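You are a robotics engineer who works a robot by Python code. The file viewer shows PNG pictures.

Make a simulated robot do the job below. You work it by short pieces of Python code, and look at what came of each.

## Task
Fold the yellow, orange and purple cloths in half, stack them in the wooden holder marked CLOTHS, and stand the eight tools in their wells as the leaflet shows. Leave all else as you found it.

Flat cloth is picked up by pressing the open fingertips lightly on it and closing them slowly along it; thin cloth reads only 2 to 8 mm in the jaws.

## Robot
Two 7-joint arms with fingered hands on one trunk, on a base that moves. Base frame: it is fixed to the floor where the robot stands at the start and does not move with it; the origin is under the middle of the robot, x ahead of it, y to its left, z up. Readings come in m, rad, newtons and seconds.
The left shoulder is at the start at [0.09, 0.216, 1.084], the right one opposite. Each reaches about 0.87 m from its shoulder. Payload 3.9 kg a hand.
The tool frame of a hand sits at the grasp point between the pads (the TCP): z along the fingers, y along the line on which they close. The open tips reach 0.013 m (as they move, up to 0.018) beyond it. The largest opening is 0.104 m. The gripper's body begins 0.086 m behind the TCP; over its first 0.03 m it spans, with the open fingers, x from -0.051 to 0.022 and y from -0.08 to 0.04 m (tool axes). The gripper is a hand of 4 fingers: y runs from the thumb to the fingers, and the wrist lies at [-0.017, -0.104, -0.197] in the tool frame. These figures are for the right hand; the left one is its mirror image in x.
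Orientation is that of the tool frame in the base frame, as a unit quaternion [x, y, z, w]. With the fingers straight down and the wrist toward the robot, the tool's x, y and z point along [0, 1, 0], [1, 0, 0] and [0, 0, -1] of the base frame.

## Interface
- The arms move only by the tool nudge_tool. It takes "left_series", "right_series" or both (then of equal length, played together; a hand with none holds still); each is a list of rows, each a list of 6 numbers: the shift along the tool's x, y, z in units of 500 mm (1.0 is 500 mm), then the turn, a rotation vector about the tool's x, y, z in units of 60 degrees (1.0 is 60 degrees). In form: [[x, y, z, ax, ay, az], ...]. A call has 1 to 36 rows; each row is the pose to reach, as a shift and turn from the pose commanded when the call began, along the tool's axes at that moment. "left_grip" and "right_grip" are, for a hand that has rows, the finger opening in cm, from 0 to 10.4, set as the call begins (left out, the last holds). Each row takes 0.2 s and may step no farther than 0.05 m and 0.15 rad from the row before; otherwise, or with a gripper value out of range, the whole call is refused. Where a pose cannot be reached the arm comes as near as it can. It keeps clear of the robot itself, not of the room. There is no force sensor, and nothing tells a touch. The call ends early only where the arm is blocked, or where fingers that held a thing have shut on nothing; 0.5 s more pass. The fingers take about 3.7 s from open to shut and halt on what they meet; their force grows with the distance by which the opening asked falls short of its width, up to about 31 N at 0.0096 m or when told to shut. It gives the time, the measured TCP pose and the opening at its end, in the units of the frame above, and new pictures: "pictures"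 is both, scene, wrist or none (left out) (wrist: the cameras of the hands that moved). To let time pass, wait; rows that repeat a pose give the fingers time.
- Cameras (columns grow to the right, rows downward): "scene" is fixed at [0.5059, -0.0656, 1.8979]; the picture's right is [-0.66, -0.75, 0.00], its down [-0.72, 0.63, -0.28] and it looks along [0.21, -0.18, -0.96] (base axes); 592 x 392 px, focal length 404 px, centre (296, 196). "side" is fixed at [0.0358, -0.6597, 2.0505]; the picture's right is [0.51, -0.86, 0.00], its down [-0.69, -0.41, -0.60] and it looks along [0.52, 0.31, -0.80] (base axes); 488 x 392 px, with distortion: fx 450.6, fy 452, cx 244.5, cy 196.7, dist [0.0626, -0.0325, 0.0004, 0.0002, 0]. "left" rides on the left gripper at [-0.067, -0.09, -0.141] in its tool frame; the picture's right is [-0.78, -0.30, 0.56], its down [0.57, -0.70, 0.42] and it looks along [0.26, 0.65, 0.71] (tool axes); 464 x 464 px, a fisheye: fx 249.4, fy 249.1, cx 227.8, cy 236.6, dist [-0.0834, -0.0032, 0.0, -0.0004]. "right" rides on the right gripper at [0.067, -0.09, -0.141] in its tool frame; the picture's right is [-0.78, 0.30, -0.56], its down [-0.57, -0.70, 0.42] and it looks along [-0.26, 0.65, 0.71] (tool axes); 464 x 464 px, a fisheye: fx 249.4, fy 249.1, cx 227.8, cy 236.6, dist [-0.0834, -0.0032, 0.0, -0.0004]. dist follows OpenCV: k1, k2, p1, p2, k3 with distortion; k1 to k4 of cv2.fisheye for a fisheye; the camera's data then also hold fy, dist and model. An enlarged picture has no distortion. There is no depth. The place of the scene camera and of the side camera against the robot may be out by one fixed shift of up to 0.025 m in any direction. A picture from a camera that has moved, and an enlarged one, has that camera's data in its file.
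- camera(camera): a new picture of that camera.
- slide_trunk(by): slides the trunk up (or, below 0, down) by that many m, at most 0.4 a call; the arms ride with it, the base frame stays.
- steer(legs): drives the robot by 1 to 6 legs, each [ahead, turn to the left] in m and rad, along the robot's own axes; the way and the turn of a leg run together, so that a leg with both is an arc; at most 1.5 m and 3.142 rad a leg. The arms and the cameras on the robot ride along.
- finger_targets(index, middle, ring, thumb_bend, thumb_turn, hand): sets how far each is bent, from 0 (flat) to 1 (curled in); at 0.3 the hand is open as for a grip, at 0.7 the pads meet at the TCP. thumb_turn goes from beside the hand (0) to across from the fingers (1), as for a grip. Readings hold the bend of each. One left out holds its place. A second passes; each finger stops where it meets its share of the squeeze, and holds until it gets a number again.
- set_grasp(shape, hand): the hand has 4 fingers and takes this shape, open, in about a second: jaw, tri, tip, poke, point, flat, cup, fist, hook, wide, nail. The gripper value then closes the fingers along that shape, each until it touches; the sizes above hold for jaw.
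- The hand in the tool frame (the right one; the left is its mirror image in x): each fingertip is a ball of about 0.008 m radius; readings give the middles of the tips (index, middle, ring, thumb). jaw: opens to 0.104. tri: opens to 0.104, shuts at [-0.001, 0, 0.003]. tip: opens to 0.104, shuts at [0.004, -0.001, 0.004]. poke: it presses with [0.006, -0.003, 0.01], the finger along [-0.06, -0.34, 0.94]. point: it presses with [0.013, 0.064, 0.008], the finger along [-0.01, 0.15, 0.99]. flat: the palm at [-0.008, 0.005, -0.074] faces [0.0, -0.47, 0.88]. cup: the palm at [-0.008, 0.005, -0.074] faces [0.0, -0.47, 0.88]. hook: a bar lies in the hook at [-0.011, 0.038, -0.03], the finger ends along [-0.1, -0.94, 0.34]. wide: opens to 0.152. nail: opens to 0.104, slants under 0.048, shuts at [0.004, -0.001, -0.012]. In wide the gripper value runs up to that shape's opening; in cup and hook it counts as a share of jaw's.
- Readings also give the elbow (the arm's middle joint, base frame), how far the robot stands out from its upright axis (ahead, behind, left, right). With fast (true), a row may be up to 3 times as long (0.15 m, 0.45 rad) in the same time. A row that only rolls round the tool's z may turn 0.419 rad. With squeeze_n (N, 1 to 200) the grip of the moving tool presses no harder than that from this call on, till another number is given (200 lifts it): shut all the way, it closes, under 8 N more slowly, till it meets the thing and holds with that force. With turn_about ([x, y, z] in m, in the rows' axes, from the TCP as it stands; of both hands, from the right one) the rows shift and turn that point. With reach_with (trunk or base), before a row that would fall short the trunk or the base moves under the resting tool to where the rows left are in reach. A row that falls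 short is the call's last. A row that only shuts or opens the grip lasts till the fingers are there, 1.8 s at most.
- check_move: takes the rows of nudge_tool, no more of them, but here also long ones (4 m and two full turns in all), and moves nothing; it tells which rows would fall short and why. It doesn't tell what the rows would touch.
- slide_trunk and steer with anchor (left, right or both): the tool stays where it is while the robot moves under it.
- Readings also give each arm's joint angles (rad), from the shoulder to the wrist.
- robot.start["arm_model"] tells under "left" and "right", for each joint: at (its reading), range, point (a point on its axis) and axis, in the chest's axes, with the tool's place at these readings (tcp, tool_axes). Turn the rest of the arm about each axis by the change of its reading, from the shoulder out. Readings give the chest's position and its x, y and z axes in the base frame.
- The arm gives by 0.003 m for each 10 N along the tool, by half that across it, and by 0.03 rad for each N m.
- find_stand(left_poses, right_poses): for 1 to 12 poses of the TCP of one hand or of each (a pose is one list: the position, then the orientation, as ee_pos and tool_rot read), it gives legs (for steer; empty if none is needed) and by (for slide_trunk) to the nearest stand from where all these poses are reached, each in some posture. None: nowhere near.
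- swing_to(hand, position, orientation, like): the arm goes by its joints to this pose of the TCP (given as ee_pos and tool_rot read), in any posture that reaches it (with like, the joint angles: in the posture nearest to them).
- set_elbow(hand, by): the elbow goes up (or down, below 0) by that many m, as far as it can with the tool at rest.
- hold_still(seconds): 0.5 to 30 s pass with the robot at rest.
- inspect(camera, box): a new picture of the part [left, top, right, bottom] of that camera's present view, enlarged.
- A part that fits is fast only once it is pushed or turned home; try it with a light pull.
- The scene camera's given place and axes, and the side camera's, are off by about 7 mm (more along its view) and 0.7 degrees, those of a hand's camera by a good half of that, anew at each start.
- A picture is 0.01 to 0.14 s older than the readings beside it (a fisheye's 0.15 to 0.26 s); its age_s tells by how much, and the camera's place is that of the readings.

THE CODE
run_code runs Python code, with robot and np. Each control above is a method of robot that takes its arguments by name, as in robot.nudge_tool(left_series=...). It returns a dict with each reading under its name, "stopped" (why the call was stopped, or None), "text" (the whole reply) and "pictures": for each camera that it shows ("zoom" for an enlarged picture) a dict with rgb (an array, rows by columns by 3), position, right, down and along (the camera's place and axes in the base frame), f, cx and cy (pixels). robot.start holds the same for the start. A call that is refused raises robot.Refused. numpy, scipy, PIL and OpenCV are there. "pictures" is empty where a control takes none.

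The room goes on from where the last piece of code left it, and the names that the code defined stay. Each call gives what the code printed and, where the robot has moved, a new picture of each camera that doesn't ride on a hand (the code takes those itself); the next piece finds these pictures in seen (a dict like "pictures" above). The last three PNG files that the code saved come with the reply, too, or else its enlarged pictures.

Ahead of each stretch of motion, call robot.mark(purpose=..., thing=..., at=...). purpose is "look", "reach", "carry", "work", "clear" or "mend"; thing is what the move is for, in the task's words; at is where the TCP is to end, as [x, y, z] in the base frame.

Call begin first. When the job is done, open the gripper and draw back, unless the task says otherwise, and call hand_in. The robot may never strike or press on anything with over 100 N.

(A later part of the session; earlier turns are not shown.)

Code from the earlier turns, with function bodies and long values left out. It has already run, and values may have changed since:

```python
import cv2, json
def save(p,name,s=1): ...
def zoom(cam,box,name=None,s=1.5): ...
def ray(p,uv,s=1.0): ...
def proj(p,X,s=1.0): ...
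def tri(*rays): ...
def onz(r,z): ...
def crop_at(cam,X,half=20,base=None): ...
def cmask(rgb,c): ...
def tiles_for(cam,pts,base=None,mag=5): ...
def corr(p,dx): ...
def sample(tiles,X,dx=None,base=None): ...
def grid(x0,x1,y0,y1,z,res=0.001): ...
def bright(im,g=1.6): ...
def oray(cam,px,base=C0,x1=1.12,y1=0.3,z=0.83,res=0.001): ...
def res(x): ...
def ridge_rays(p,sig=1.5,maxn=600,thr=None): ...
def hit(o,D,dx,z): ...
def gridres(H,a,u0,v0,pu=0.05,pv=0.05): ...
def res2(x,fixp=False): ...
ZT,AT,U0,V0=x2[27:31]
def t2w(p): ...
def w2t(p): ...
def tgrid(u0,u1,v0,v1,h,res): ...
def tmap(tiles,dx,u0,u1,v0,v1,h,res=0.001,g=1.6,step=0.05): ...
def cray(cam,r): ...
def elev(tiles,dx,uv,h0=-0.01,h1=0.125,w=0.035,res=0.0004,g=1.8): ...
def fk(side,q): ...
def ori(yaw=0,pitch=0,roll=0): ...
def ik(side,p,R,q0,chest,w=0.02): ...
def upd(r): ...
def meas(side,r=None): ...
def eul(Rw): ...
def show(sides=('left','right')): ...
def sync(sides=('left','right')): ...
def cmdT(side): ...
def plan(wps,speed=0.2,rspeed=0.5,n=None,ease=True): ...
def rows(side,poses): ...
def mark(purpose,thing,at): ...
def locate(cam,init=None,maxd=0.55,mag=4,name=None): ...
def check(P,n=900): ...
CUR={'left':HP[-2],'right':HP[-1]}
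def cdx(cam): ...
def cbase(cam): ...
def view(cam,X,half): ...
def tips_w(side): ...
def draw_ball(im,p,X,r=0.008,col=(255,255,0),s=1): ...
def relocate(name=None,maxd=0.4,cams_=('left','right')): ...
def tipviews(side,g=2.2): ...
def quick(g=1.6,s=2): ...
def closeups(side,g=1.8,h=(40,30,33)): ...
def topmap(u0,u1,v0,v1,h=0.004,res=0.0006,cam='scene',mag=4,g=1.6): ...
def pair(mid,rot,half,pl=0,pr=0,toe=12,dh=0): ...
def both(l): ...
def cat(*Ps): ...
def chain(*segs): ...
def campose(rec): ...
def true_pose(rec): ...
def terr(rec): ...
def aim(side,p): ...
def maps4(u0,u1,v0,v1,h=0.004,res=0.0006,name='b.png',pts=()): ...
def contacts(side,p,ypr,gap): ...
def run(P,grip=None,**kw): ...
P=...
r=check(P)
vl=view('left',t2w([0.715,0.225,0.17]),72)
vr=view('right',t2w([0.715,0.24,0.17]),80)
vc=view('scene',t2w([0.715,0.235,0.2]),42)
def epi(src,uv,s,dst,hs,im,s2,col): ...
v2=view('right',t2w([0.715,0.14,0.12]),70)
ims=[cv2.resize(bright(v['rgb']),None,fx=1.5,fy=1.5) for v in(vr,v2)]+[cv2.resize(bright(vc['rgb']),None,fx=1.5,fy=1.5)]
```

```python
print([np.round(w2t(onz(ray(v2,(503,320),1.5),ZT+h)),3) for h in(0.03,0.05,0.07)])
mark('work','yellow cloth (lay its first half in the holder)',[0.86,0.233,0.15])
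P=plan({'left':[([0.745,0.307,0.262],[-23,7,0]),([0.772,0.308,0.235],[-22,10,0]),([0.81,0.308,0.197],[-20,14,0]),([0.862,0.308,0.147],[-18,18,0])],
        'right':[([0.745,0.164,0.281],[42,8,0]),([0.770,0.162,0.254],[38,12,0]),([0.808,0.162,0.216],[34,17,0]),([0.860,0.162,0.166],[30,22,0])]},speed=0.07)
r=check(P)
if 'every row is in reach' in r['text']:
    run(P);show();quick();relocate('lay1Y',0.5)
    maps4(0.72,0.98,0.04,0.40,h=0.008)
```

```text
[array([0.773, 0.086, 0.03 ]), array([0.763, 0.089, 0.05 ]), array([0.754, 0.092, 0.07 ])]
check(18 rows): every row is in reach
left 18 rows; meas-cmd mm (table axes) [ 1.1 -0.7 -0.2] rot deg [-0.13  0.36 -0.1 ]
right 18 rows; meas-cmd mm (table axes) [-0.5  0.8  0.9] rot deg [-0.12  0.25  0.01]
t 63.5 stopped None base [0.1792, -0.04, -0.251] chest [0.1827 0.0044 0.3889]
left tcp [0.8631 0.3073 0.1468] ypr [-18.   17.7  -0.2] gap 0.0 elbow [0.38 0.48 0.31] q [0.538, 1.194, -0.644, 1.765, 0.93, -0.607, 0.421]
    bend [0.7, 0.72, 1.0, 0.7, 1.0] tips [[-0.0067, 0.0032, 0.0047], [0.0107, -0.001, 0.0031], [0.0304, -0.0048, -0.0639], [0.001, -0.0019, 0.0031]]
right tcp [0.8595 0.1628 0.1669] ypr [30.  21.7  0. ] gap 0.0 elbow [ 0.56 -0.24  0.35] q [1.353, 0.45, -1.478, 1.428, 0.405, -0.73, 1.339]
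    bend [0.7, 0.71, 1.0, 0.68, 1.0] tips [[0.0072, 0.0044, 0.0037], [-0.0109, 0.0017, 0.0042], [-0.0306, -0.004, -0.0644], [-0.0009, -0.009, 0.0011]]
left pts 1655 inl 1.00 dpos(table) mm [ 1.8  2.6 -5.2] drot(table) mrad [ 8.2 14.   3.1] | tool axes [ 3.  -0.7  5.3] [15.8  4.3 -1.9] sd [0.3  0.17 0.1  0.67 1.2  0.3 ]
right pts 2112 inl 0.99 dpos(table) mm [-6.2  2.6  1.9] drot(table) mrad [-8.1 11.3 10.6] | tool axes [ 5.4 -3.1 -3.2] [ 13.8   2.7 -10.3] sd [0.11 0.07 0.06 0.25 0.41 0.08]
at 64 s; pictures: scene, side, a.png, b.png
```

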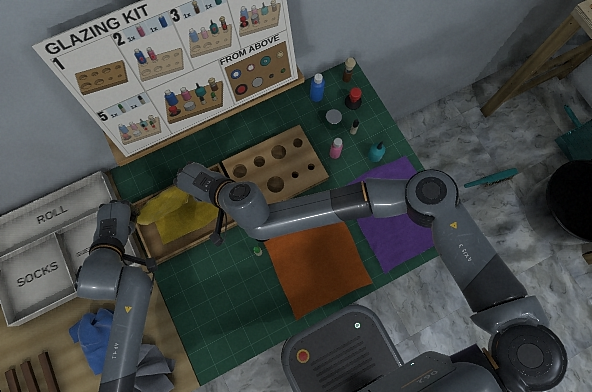

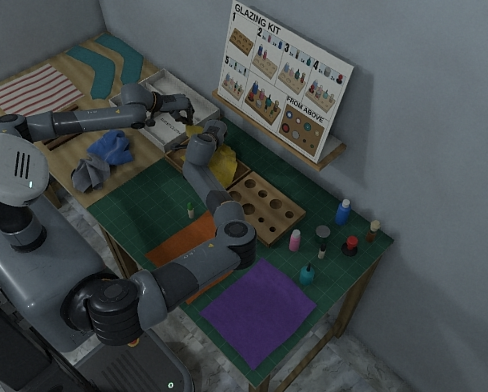

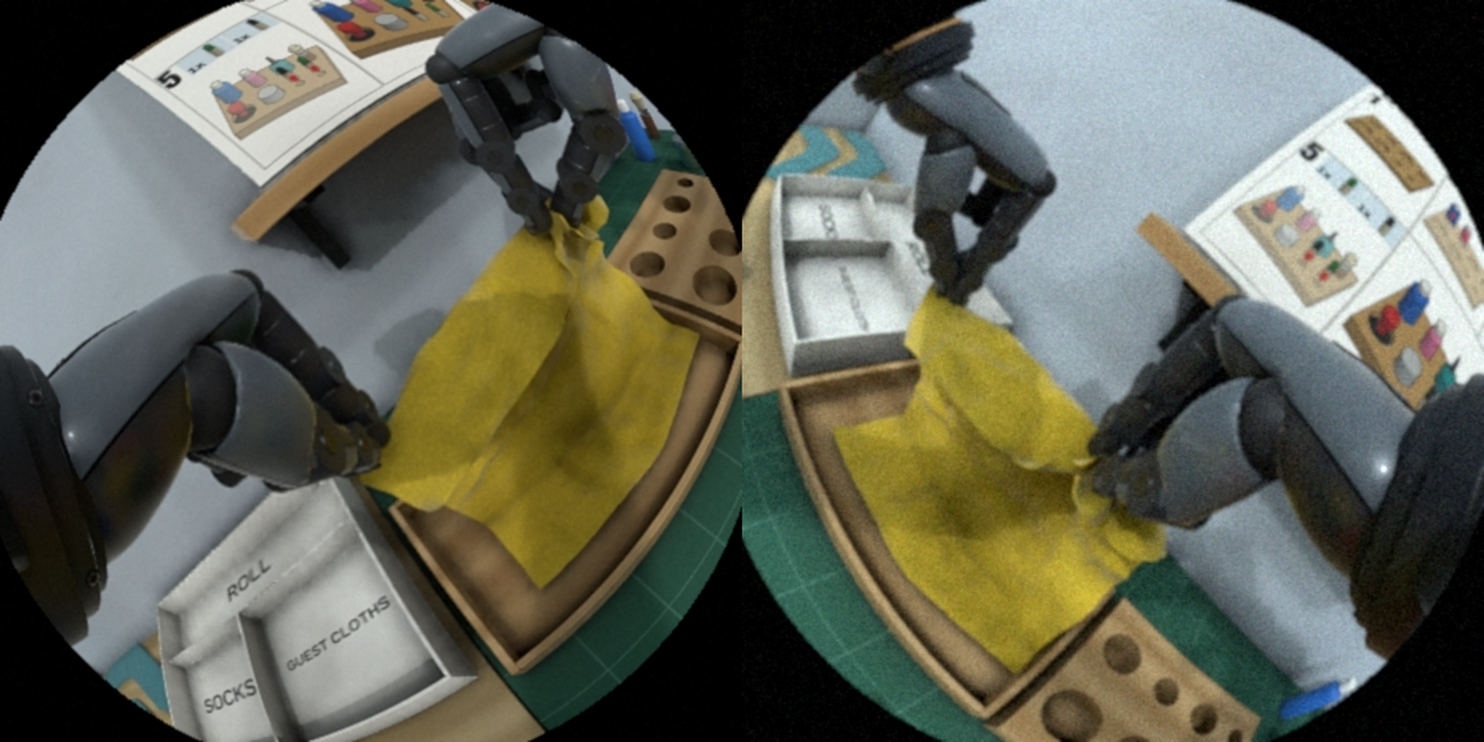

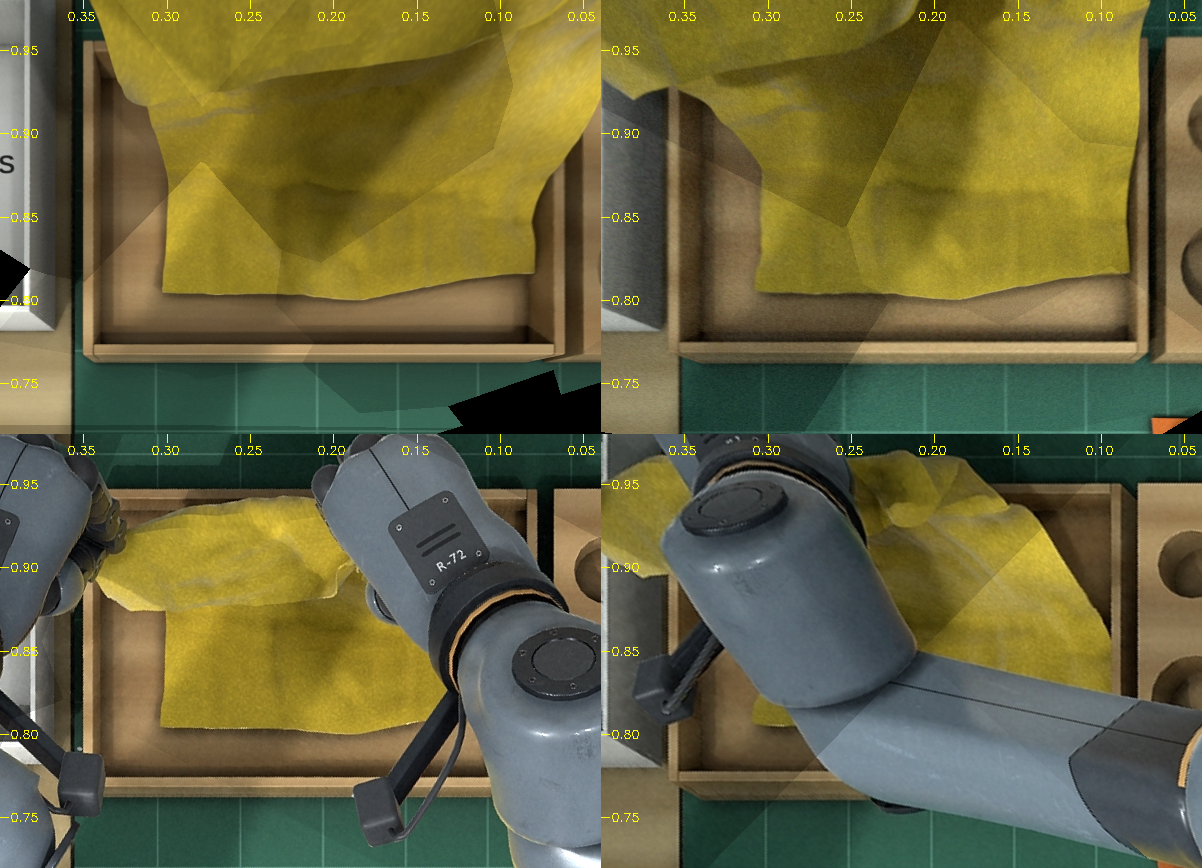

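```python
mark('mend','yellow cloth (shift its lower edge to the middle of the holder)',[0.875,0.25,0.12])
P=chain(({'left':[([0.80,0.318,0.20],[-20,14,0]),([0.752,0.326,0.236],[-22,10,0])],'right':[([0.796,0.172,0.218],[34,17,0]),([0.744,0.181,0.252],[38,12,0])]},dict(speed=0.1)),
 ({'left':[([0.788,0.326,0.197],[-20,14,0]),([0.84,0.324,0.145],[-18,18,0]),([0.872,0.318,0.115],[-16,20,0])],
   'right':[([0.780,0.181,0.213],[34,17,0]),([0.834,0.179,0.161],[30,22,0]),([0.868,0.172,0.131],[30,24,0])]},dict(speed=0.07)))
r=check(P)
if 'every row is in reach' in r['text']:
    run(P);show();quick();relocate('lay1Yb',0.5)
    maps4(0.72,0.98,0.04,0.40,h=0.008)
```

```text
check(26 rows): every row is in reach
left 26 rows; meas-cmd mm (table axes) [ 0.6 -0.4 -0.3] rot deg [-0.09  0.24 -0.04]
right 26 rows; meas-cmd mm (table axes) [-0.8  0.8  0.4] rot deg [-0.31  0.35  0.19]
t 69.4 stopped None base [0.1792, -0.04, -0.251] chest [0.1825 0.0046 0.3883]
left tcp [0.8726 0.3176 0.1147] ypr [-16.   19.8  -0.2] gap 0.0 elbow [0.38 0.47 0.29] q [0.494, 1.127, -0.653, 1.688, 0.817, -0.527, 0.459]
    bend [0.7, 0.72, 1.0, 0.7, 1.0] tips [[-0.0067, 0.0032, 0.0047], [0.0107, -0.001, 0.0031], [0.0304, -0.0048, -0.0639], [0.001, -0.0019, 0.0031]]
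right tcp [0.8672 0.1728 0.1314] ypr [30.2 23.5 -0.1] gap 0.0 elbow [ 0.55 -0.23  0.33] q [1.29, 0.375, -1.497, 1.306, 0.272, -0.66, 1.403]
    bend [0.7, 0.71, 1.0, 0.68, 1.0] tips [[0.0067, 0.0041, 0.0046], [-0.0109, 0.0017, 0.0042], [-0.0306, -0.004, -0.0644], [-0.0009, -0.009, 0.0011]]
left pts 1511 inl 0.99 dpos(table) mm [ 0.7  1.6 -5.4] drot(table) mrad [12.8 10.5  2.7] | tool axes [ 1.8 -1.6  5.1] [13.6  9.7  0.6] sd [0.22 0.12 0.08 0.53 1.06 0.13]
right pts 2055 inl 1.00 dpos(table) mm [-6.8  3.5  2.3] drot(table) mrad [-8.9 12.1 10.2] | tool axes [ 6.4 -2.8 -3.8] [ 14.9   2.6 -10. ] sd [0.11 0.08 0.07 0.32 0.49 0.1 ]
at 70 s; pictures: scene, side, a.png, b.png
```

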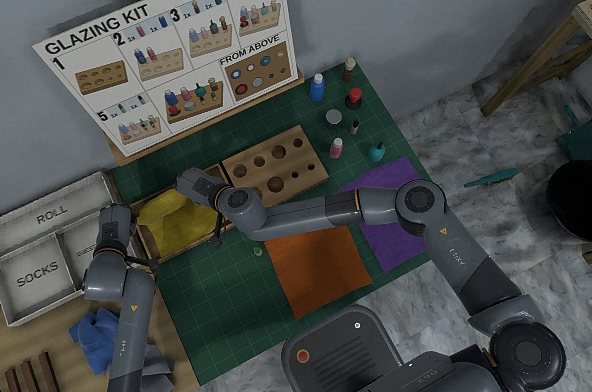

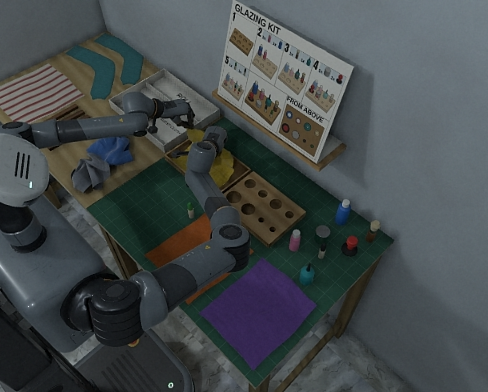

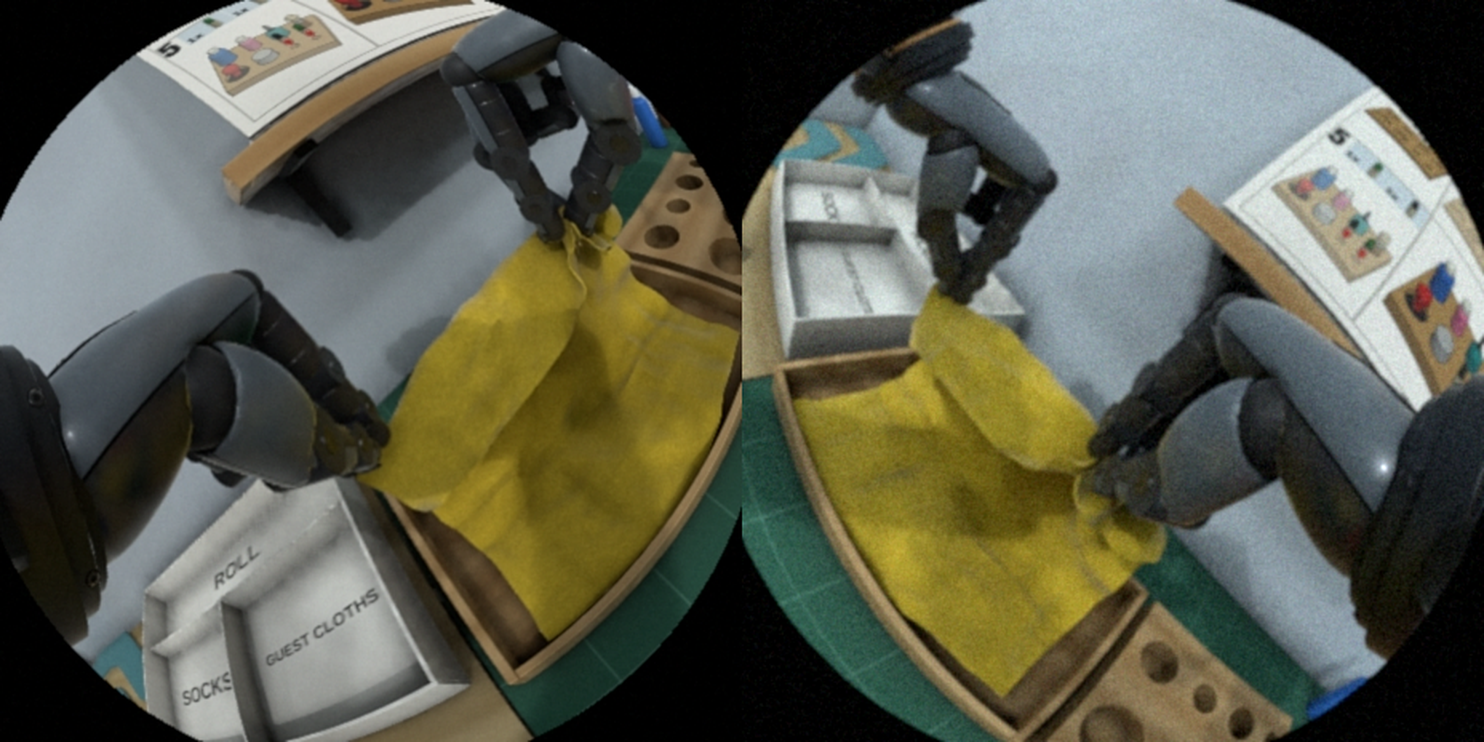

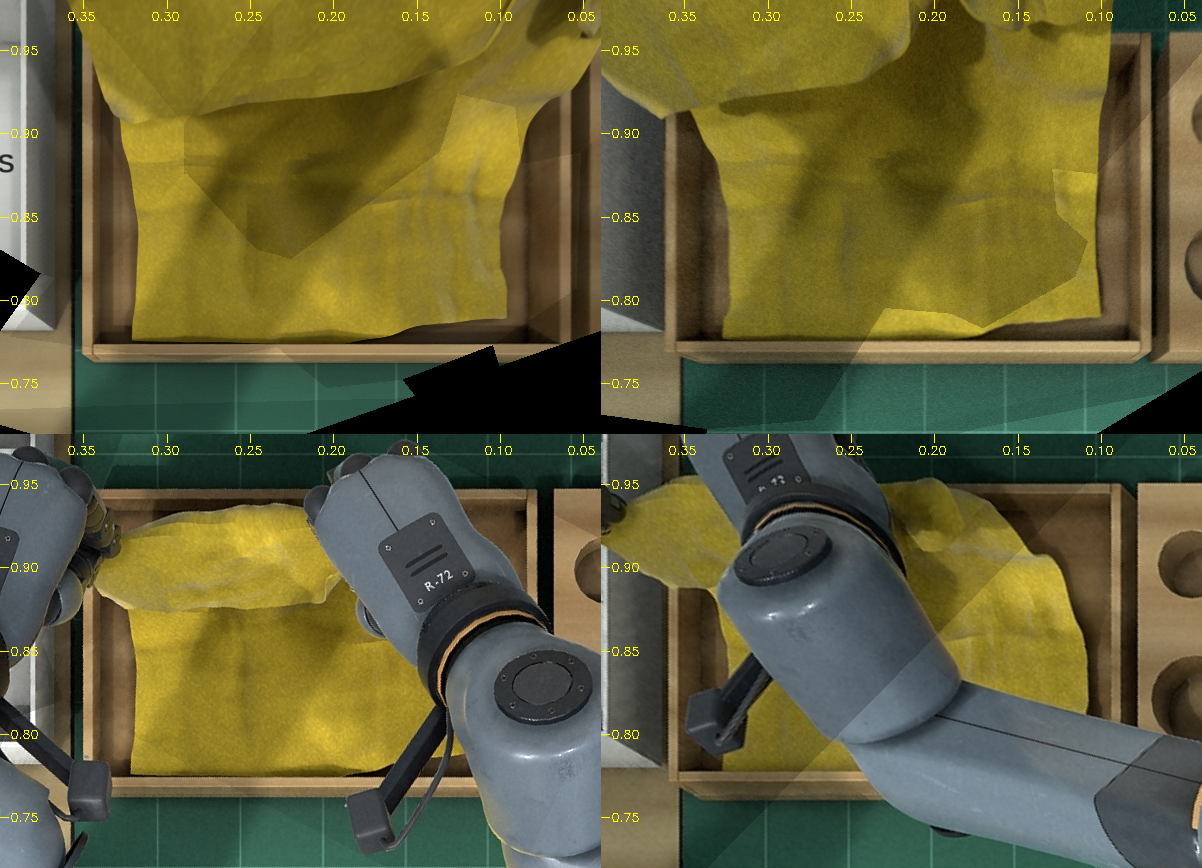

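```python
mark('work','yellow cloth (fold in half)',[0.805,0.235,0.065])
P=plan({'left':[([0.84,0.313,0.092],[-18,8,0]),([0.810,0.309,0.066],[-20,-4,0])],
        'right':[([0.835,0.165,0.10],[38,12,0]),([0.802,0.160,0.064],[48,0,0])]},speed=0.06)
r=check(P)
if 'every row is in reach' in r['text']:
    run(P);show();quick();relocate('foldY',0.45)
    maps4(0.72,0.98,0.04,0.40,h=0.012)
    vl=view('left',t2w([0.80,0.17,0.04]),60);vr=view('right',t2w([0.80,0.29,0.04]),60);vr2=view('right',t2w([0.81,0.14,0.04]),60)
    save(np.hstack([bright(v['rgb']) for v in(vl,vr,vr2)]),'c.png')
```

```text
check(10 rows): every row is in reach
left 10 rows; meas-cmd mm (table axes) [ 0.3 -1.5 -0.3] rot deg [-0.05  0.07  0.05]
right 10 rows; meas-cmd mm (table axes) [-0.6  1.4  1.1] rot deg [ 0.03  0.11 -0.11]
t 72.0 stopped None base [0.1792, -0.04, -0.251] chest [0.1826 0.0045 0.3881]
left tcp [0.8103 0.3075 0.0657] ypr [-20.   -4.1  -0.1] gap 0.0 elbow [0.4  0.47 0.31] q [0.644, 1.173, -0.81, 1.714, 1.11, -0.888, 0.314]
    bend [0.7, 0.72, 1.0, 0.7, 1.0] tips [[-0.0067, 0.0032, 0.0047], [0.0103, -0.0012, 0.0027], [0.0304, -0.0048, -0.0639], [0.001, -0.0019, 0.0031]]
right tcp [0.8014 0.1614 0.0651] ypr [47.9 -0.1  0.1] gap 0.0 elbow [ 0.56 -0.21  0.38] q [1.515, 0.358, -1.723, 1.33, 1.183, -0.567, 0.742]
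    bend [0.7, 0.71, 1.0, 0.69, 1.0] tips [[0.0067, 0.0041, 0.0046], [-0.011, 0.0034, 0.0036], [-0.0306, -0.004, -0.0644], [-0.0009, -0.009, 0.0011]]
left pts 4771 inl 0.97 dpos(table) mm [-1.   2.1 -4.2] drot(table) mrad [12.   9.6  0.8] | tool axes [ 1.7 -1.4  4.3] [13.1  7.9 -1.4] sd [0.03 0.02 0.03 0.1  0.08 0.06]
right pts 4156 inl 0.99 dpos(table) mm [-7.3  0.5  2.2] drot(table) mrad [-8.   9.7 12.2] | tool axes [ 5.8 -4.5 -2.2] [ 12.5   1.8 -12.2] sd [0.03 0.03 0.02 0.11 0.13 0.06]
at 72 s; pictures: scene, side, a.png, b.png, c.png
```

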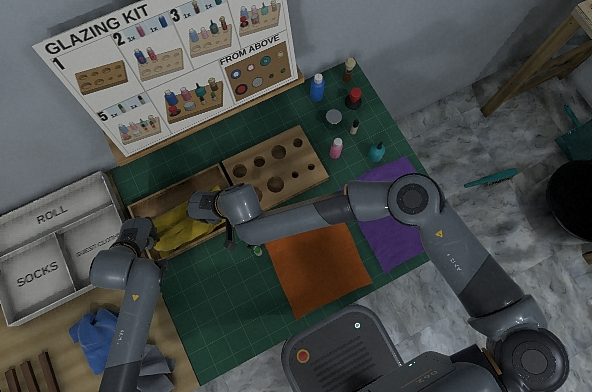

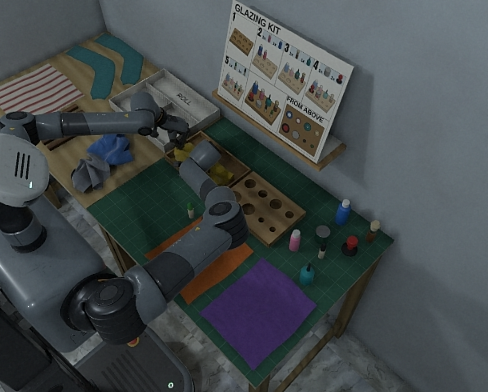

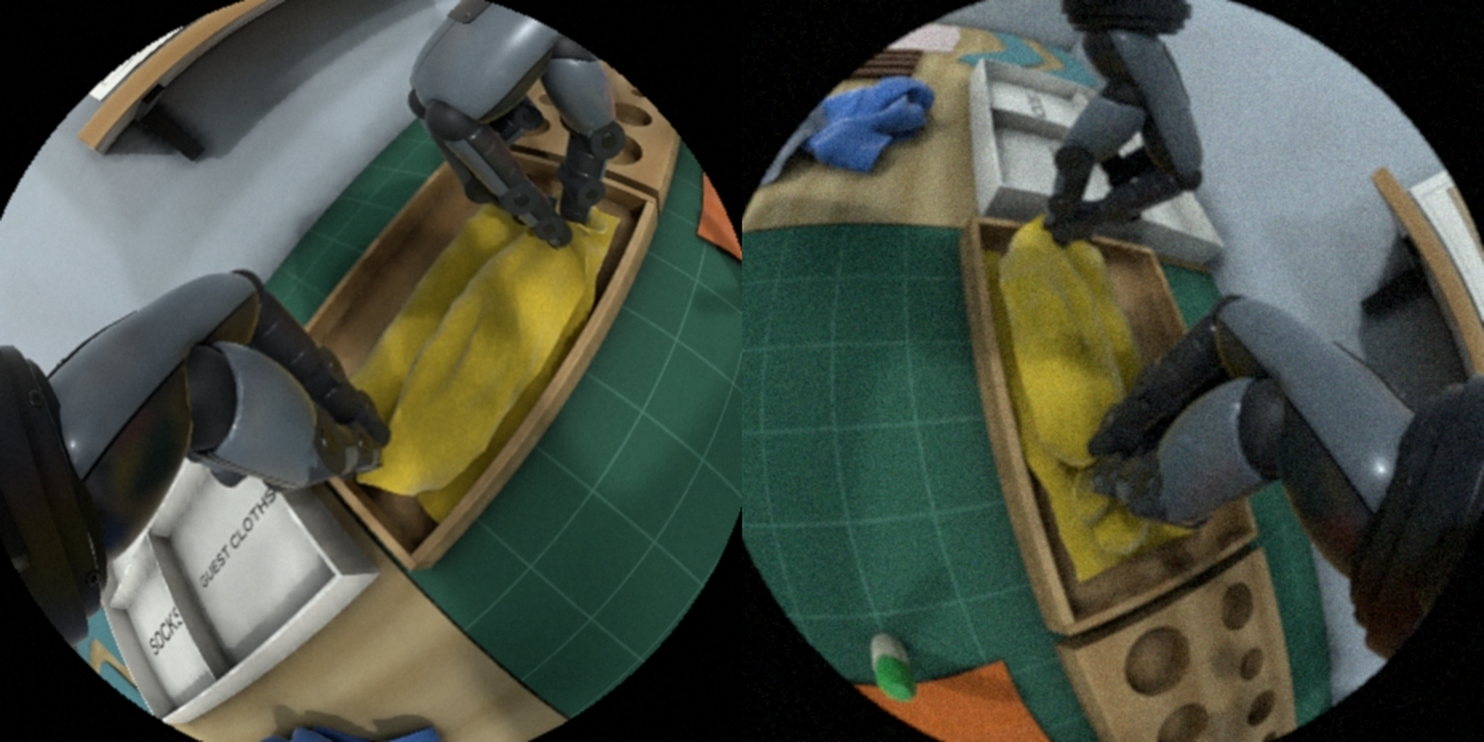

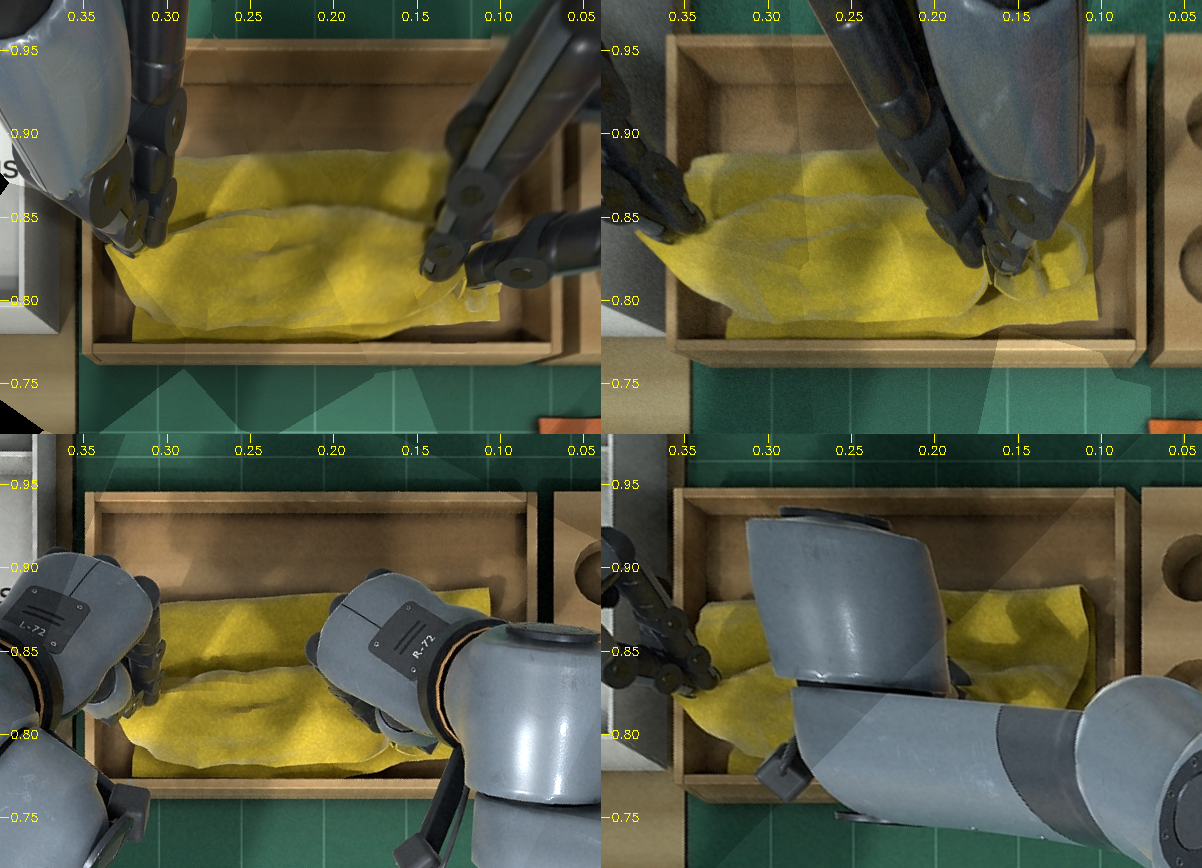

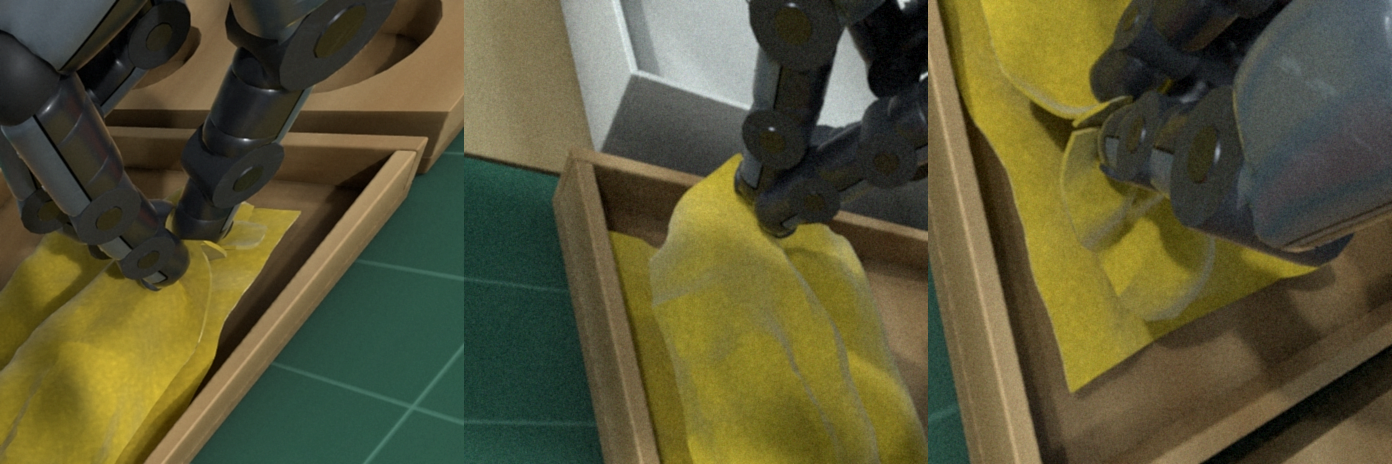

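```python
va=view('left',t2w([0.80,0.135,0.035]),30);vb=view('right',t2w([0.80,0.135,0.035]),36)
ims=[]
for v in(va,vb):
    im=cv2.resize(bright(v['rgb'],1.7),None,fx=1.6,fy=1.6,interpolation=cv2.INTER_CUBIC)
    for h,col in((0.01,(255,0,0)),(0.03,(0,255,255)),(0.05,(255,0,255))):
        for vv in(0.10,0.12,0.14,0.16):
            q=proj(v,t2w([0.79,vv,h]),1.6)[0];cv2.circle(im,(int(q[0]),int(q[1])),2,col,-1);cv2.putText(im,'%d'%round(vv*100),(int(q[0])+3,int(q[1])),0,0.4,col)
    ims.append(im)
save(np.hstack(ims),'a.png')
```

```text
at 72 s; pictures: a.png
```

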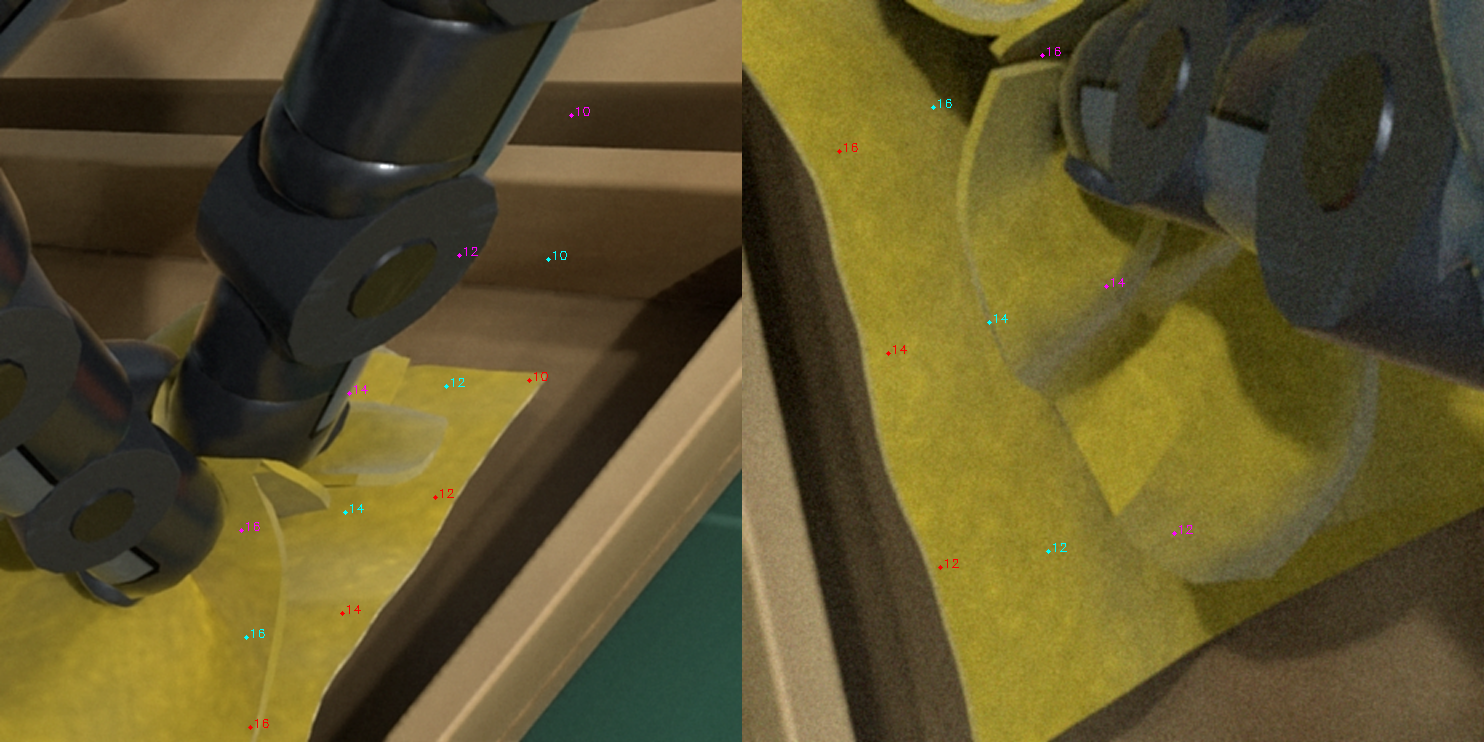

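```python
mark('work','yellow cloth (fold in half)',[0.817,0.23,0.027])
P=plan({'left':[([0.812,0.302,0.048],[-22,-5,0]),([0.826,0.307,0.027],[-25,-4,0])],
        'right':[([0.803,0.150,0.043],[55,-3,0]),([0.809,0.155,0.029],[58,-4,0])]},speed=0.035)
r=check(P)
if 'every row is in reach' in r['text']:
    run(P);show();quick();relocate('foldY2',0.4)
    maps4(0.72,0.98,0.04,0.40,h=0.012)
```

```text
check(9 rows): every row is in reach
left 9 rows; meas-cmd mm (table axes) [ 0.7 -1.9  1.7] rot deg [-0.47 -0.07  0.09]
right 9 rows; meas-cmd mm (table axes) [-0.9  2.3  1.7] rot deg [ 0.14  0.11 -0.22]
t 74.6 stopped None base [0.1792, -0.04, -0.251] chest [0.1823 0.0043 0.3906]
left tcp [0.8267 0.3051 0.0287] ypr [-24.9  -3.7  -0.4] gap 0.0 elbow [0.42 0.45 0.29] q [0.668, 1.068, -0.85, 1.553, 1.168, -0.827, 0.124]
    bend [0.69, 0.72, 1.0, 0.7, 1.0] tips [[-0.0072, 0.0037, 0.004], [0.0103, -0.0012, 0.0027], [0.0304, -0.0048, -0.0639], [0.0008, -0.0023, 0.002]]
right tcp [0.8081 0.1573 0.0307] ypr [57.8 -3.9  0.2] gap 0.0 elbow [ 0.56 -0.18  0.36] q [1.463, 0.237, -1.677, 1.091, 1.534, -0.59, 0.201]
    bend [0.7, 0.71, 1.0, 0.69, 1.0] tips [[0.0067, 0.0041, 0.0046], [-0.011, 0.0034, 0.0036], [-0.0306, -0.004, -0.0644], [-0.0009, -0.009, 0.0011]]
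left pts 5055 inl 0.97 dpos(table) mm [-1.2  2.3 -4.2] drot(table) mrad [11.6  9.2  0.4] | tool axes [ 1.6 -1.8  4.3] [13.2  6.6 -0.9] sd [0.02 0.02 0.03 0.1  0.07 0.07]
right pts 4015 inl 0.99 dpos(table) mm [-8.3 -0.7  2.1] drot(table) mrad [-5.9  6.5 10.2] | tool axes [ 6.7 -5.1 -1.8] [  8.5   1.6 -10.4] sd [0.03 0.02 0.02 0.09 0.11 0.07]
at 75 s; pictures: scene, side, a.png, b.png
```

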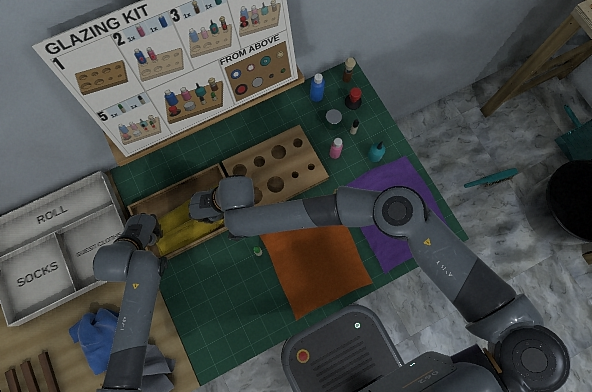

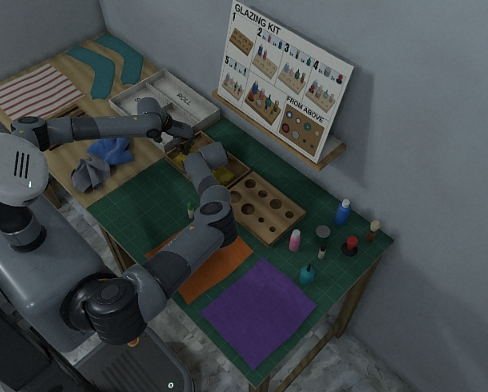

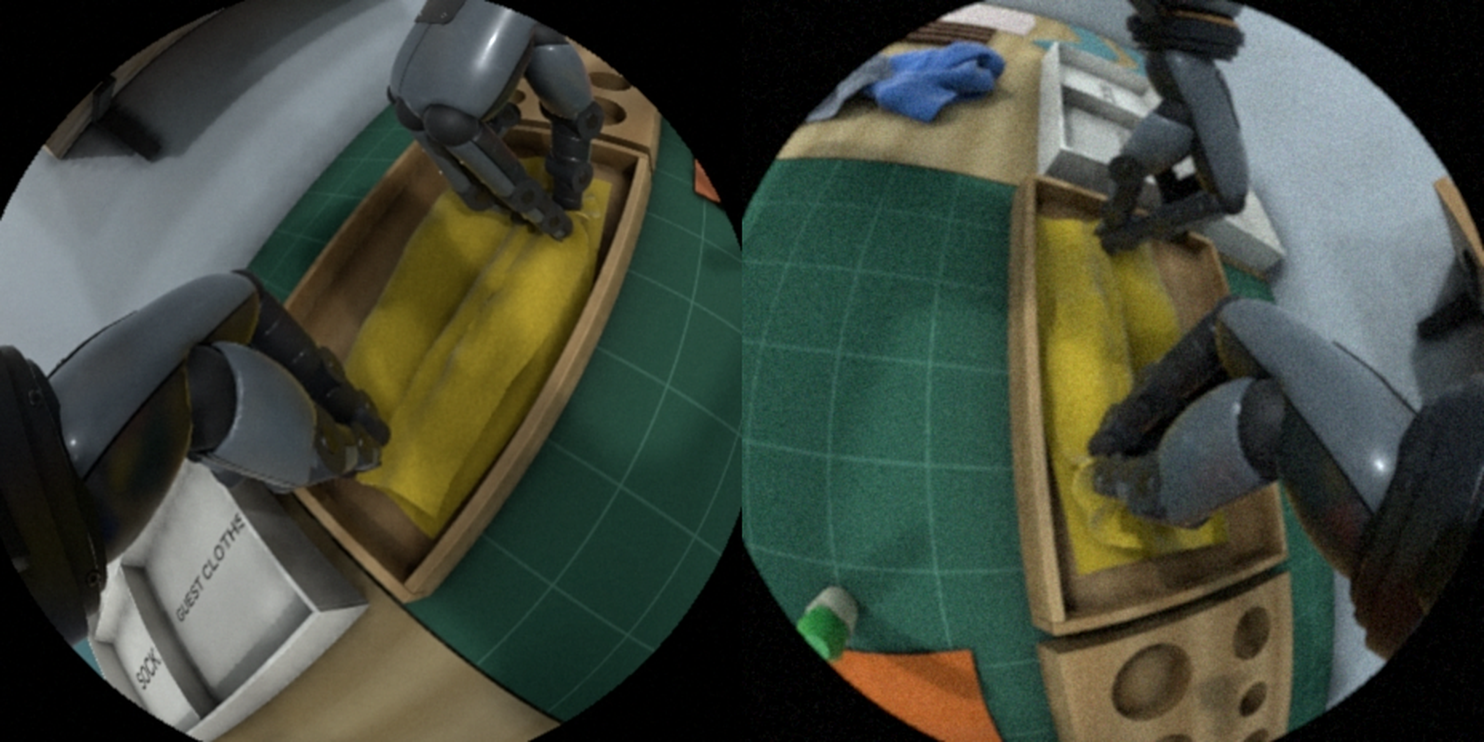

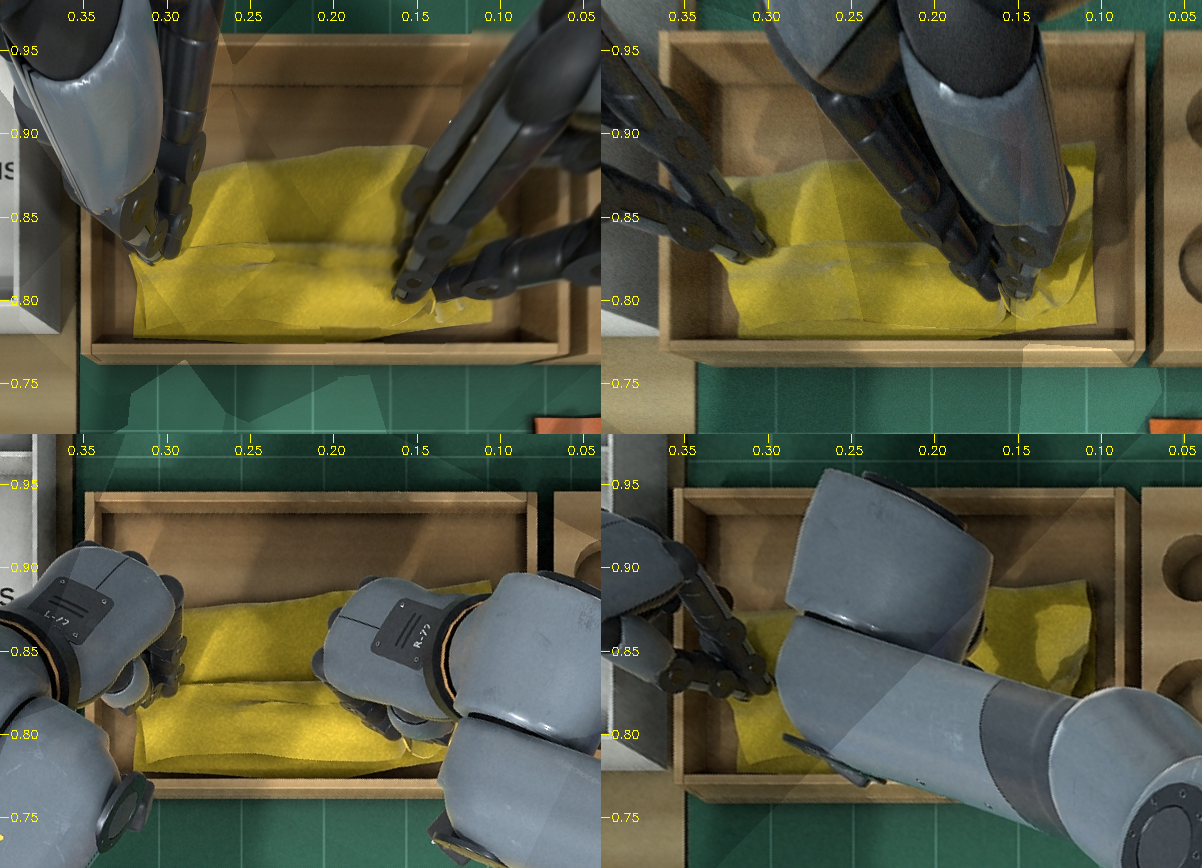

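```python
mark('mend','yellow cloth (lay the first half out to the middle line)',[0.925,0.237,0.10])
P=chain(({'left':[([0.835,0.305,0.075],[-22,3,0]),([0.868,0.307,0.122],[-17,16,0])],
        'right':[([0.825,0.163,0.085],[45,6,0]),([0.872,0.168,0.148],[25,22,0])]},dict(speed=0.09)),
   ({'left':[([0.90,0.308,0.102],[-15,22,0]),([0.926,0.308,0.084],[-14,26,0])],
     'right':[([0.905,0.168,0.128],[18,28,0]),([0.930,0.168,0.110],[15,32,0])]},dict(speed=0.06)))
r=check(P)
if 'every row is in reach' in r['text']:
    run(P);show();quick();relocate('lay2Y',0.5)
    maps4(0.72,0.98,0.04,0.40,h=0.008)
```

```text
check(18 rows): every row is in reach
left 18 rows; meas-cmd mm (table axes) [ 0.4  0.  -0.3] rot deg [-0.14 -0.14  0.09]
right 18 rows; meas-cmd mm (table axes) [-0.4  0.5 -0.5] rot deg [-0.03  0.23 -0.21]
t 78.7 stopped None base [0.1792, -0.04, -0.251] chest [0.1826 0.0045 0.3895]
left tcp [0.9264 0.308  0.0837] ypr [-13.9  26.2  -0.1] gap 0.0 elbow [0.41 0.43 0.24] q [0.546, 0.897, -0.66, 1.421, 0.644, -0.387, 0.454]
    bend [0.69, 0.72, 1.0, 0.7, 1.0] tips [[-0.0072, 0.0037, 0.004], [0.0103, -0.0012, 0.0027], [0.0304, -0.0048, -0.0639], [0.0008, -0.0023, 0.002]]
right tcp [0.9296 0.1685 0.1095] ypr [14.8 31.8  0. ] gap 0.0 elbow [ 0.54 -0.16  0.3 ] q [1.269, 0.138, -1.559, 0.88, -0.003, -0.705, 1.763]
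    bend [0.7, 0.72, 1.0, 0.69, 1.0] tips [[0.0067, 0.0041, 0.0046], [-0.0109, 0.0027, 0.0031], [-0.0306, -0.004, -0.0644], [-0.0009, -0.009, 0.0011]]
left pts 426 inl 0.86 dpos(table) mm [ 16.1   0.9 -11.9] drot(table) mrad [  0.1  22.7 -21.5] | tool axes [ 4.8  8.6 17.5] [ 22.1 -14.3  16.8] sd [2.82 1.31 1.41 2.13 2.67 4.33]
right pts 431 inl 0.99 dpos(table) mm [-6.   4.4  0.1] drot(table) mrad [-8.1 10.2  9. ] | tool axes [ 5.8 -3.9 -2.5] [ 11.9   0.3 -10.4] sd [0.63 0.26 0.4  0.99 1.19 1.13]
at 79 s; pictures: scene, side, a.png, b.png
```

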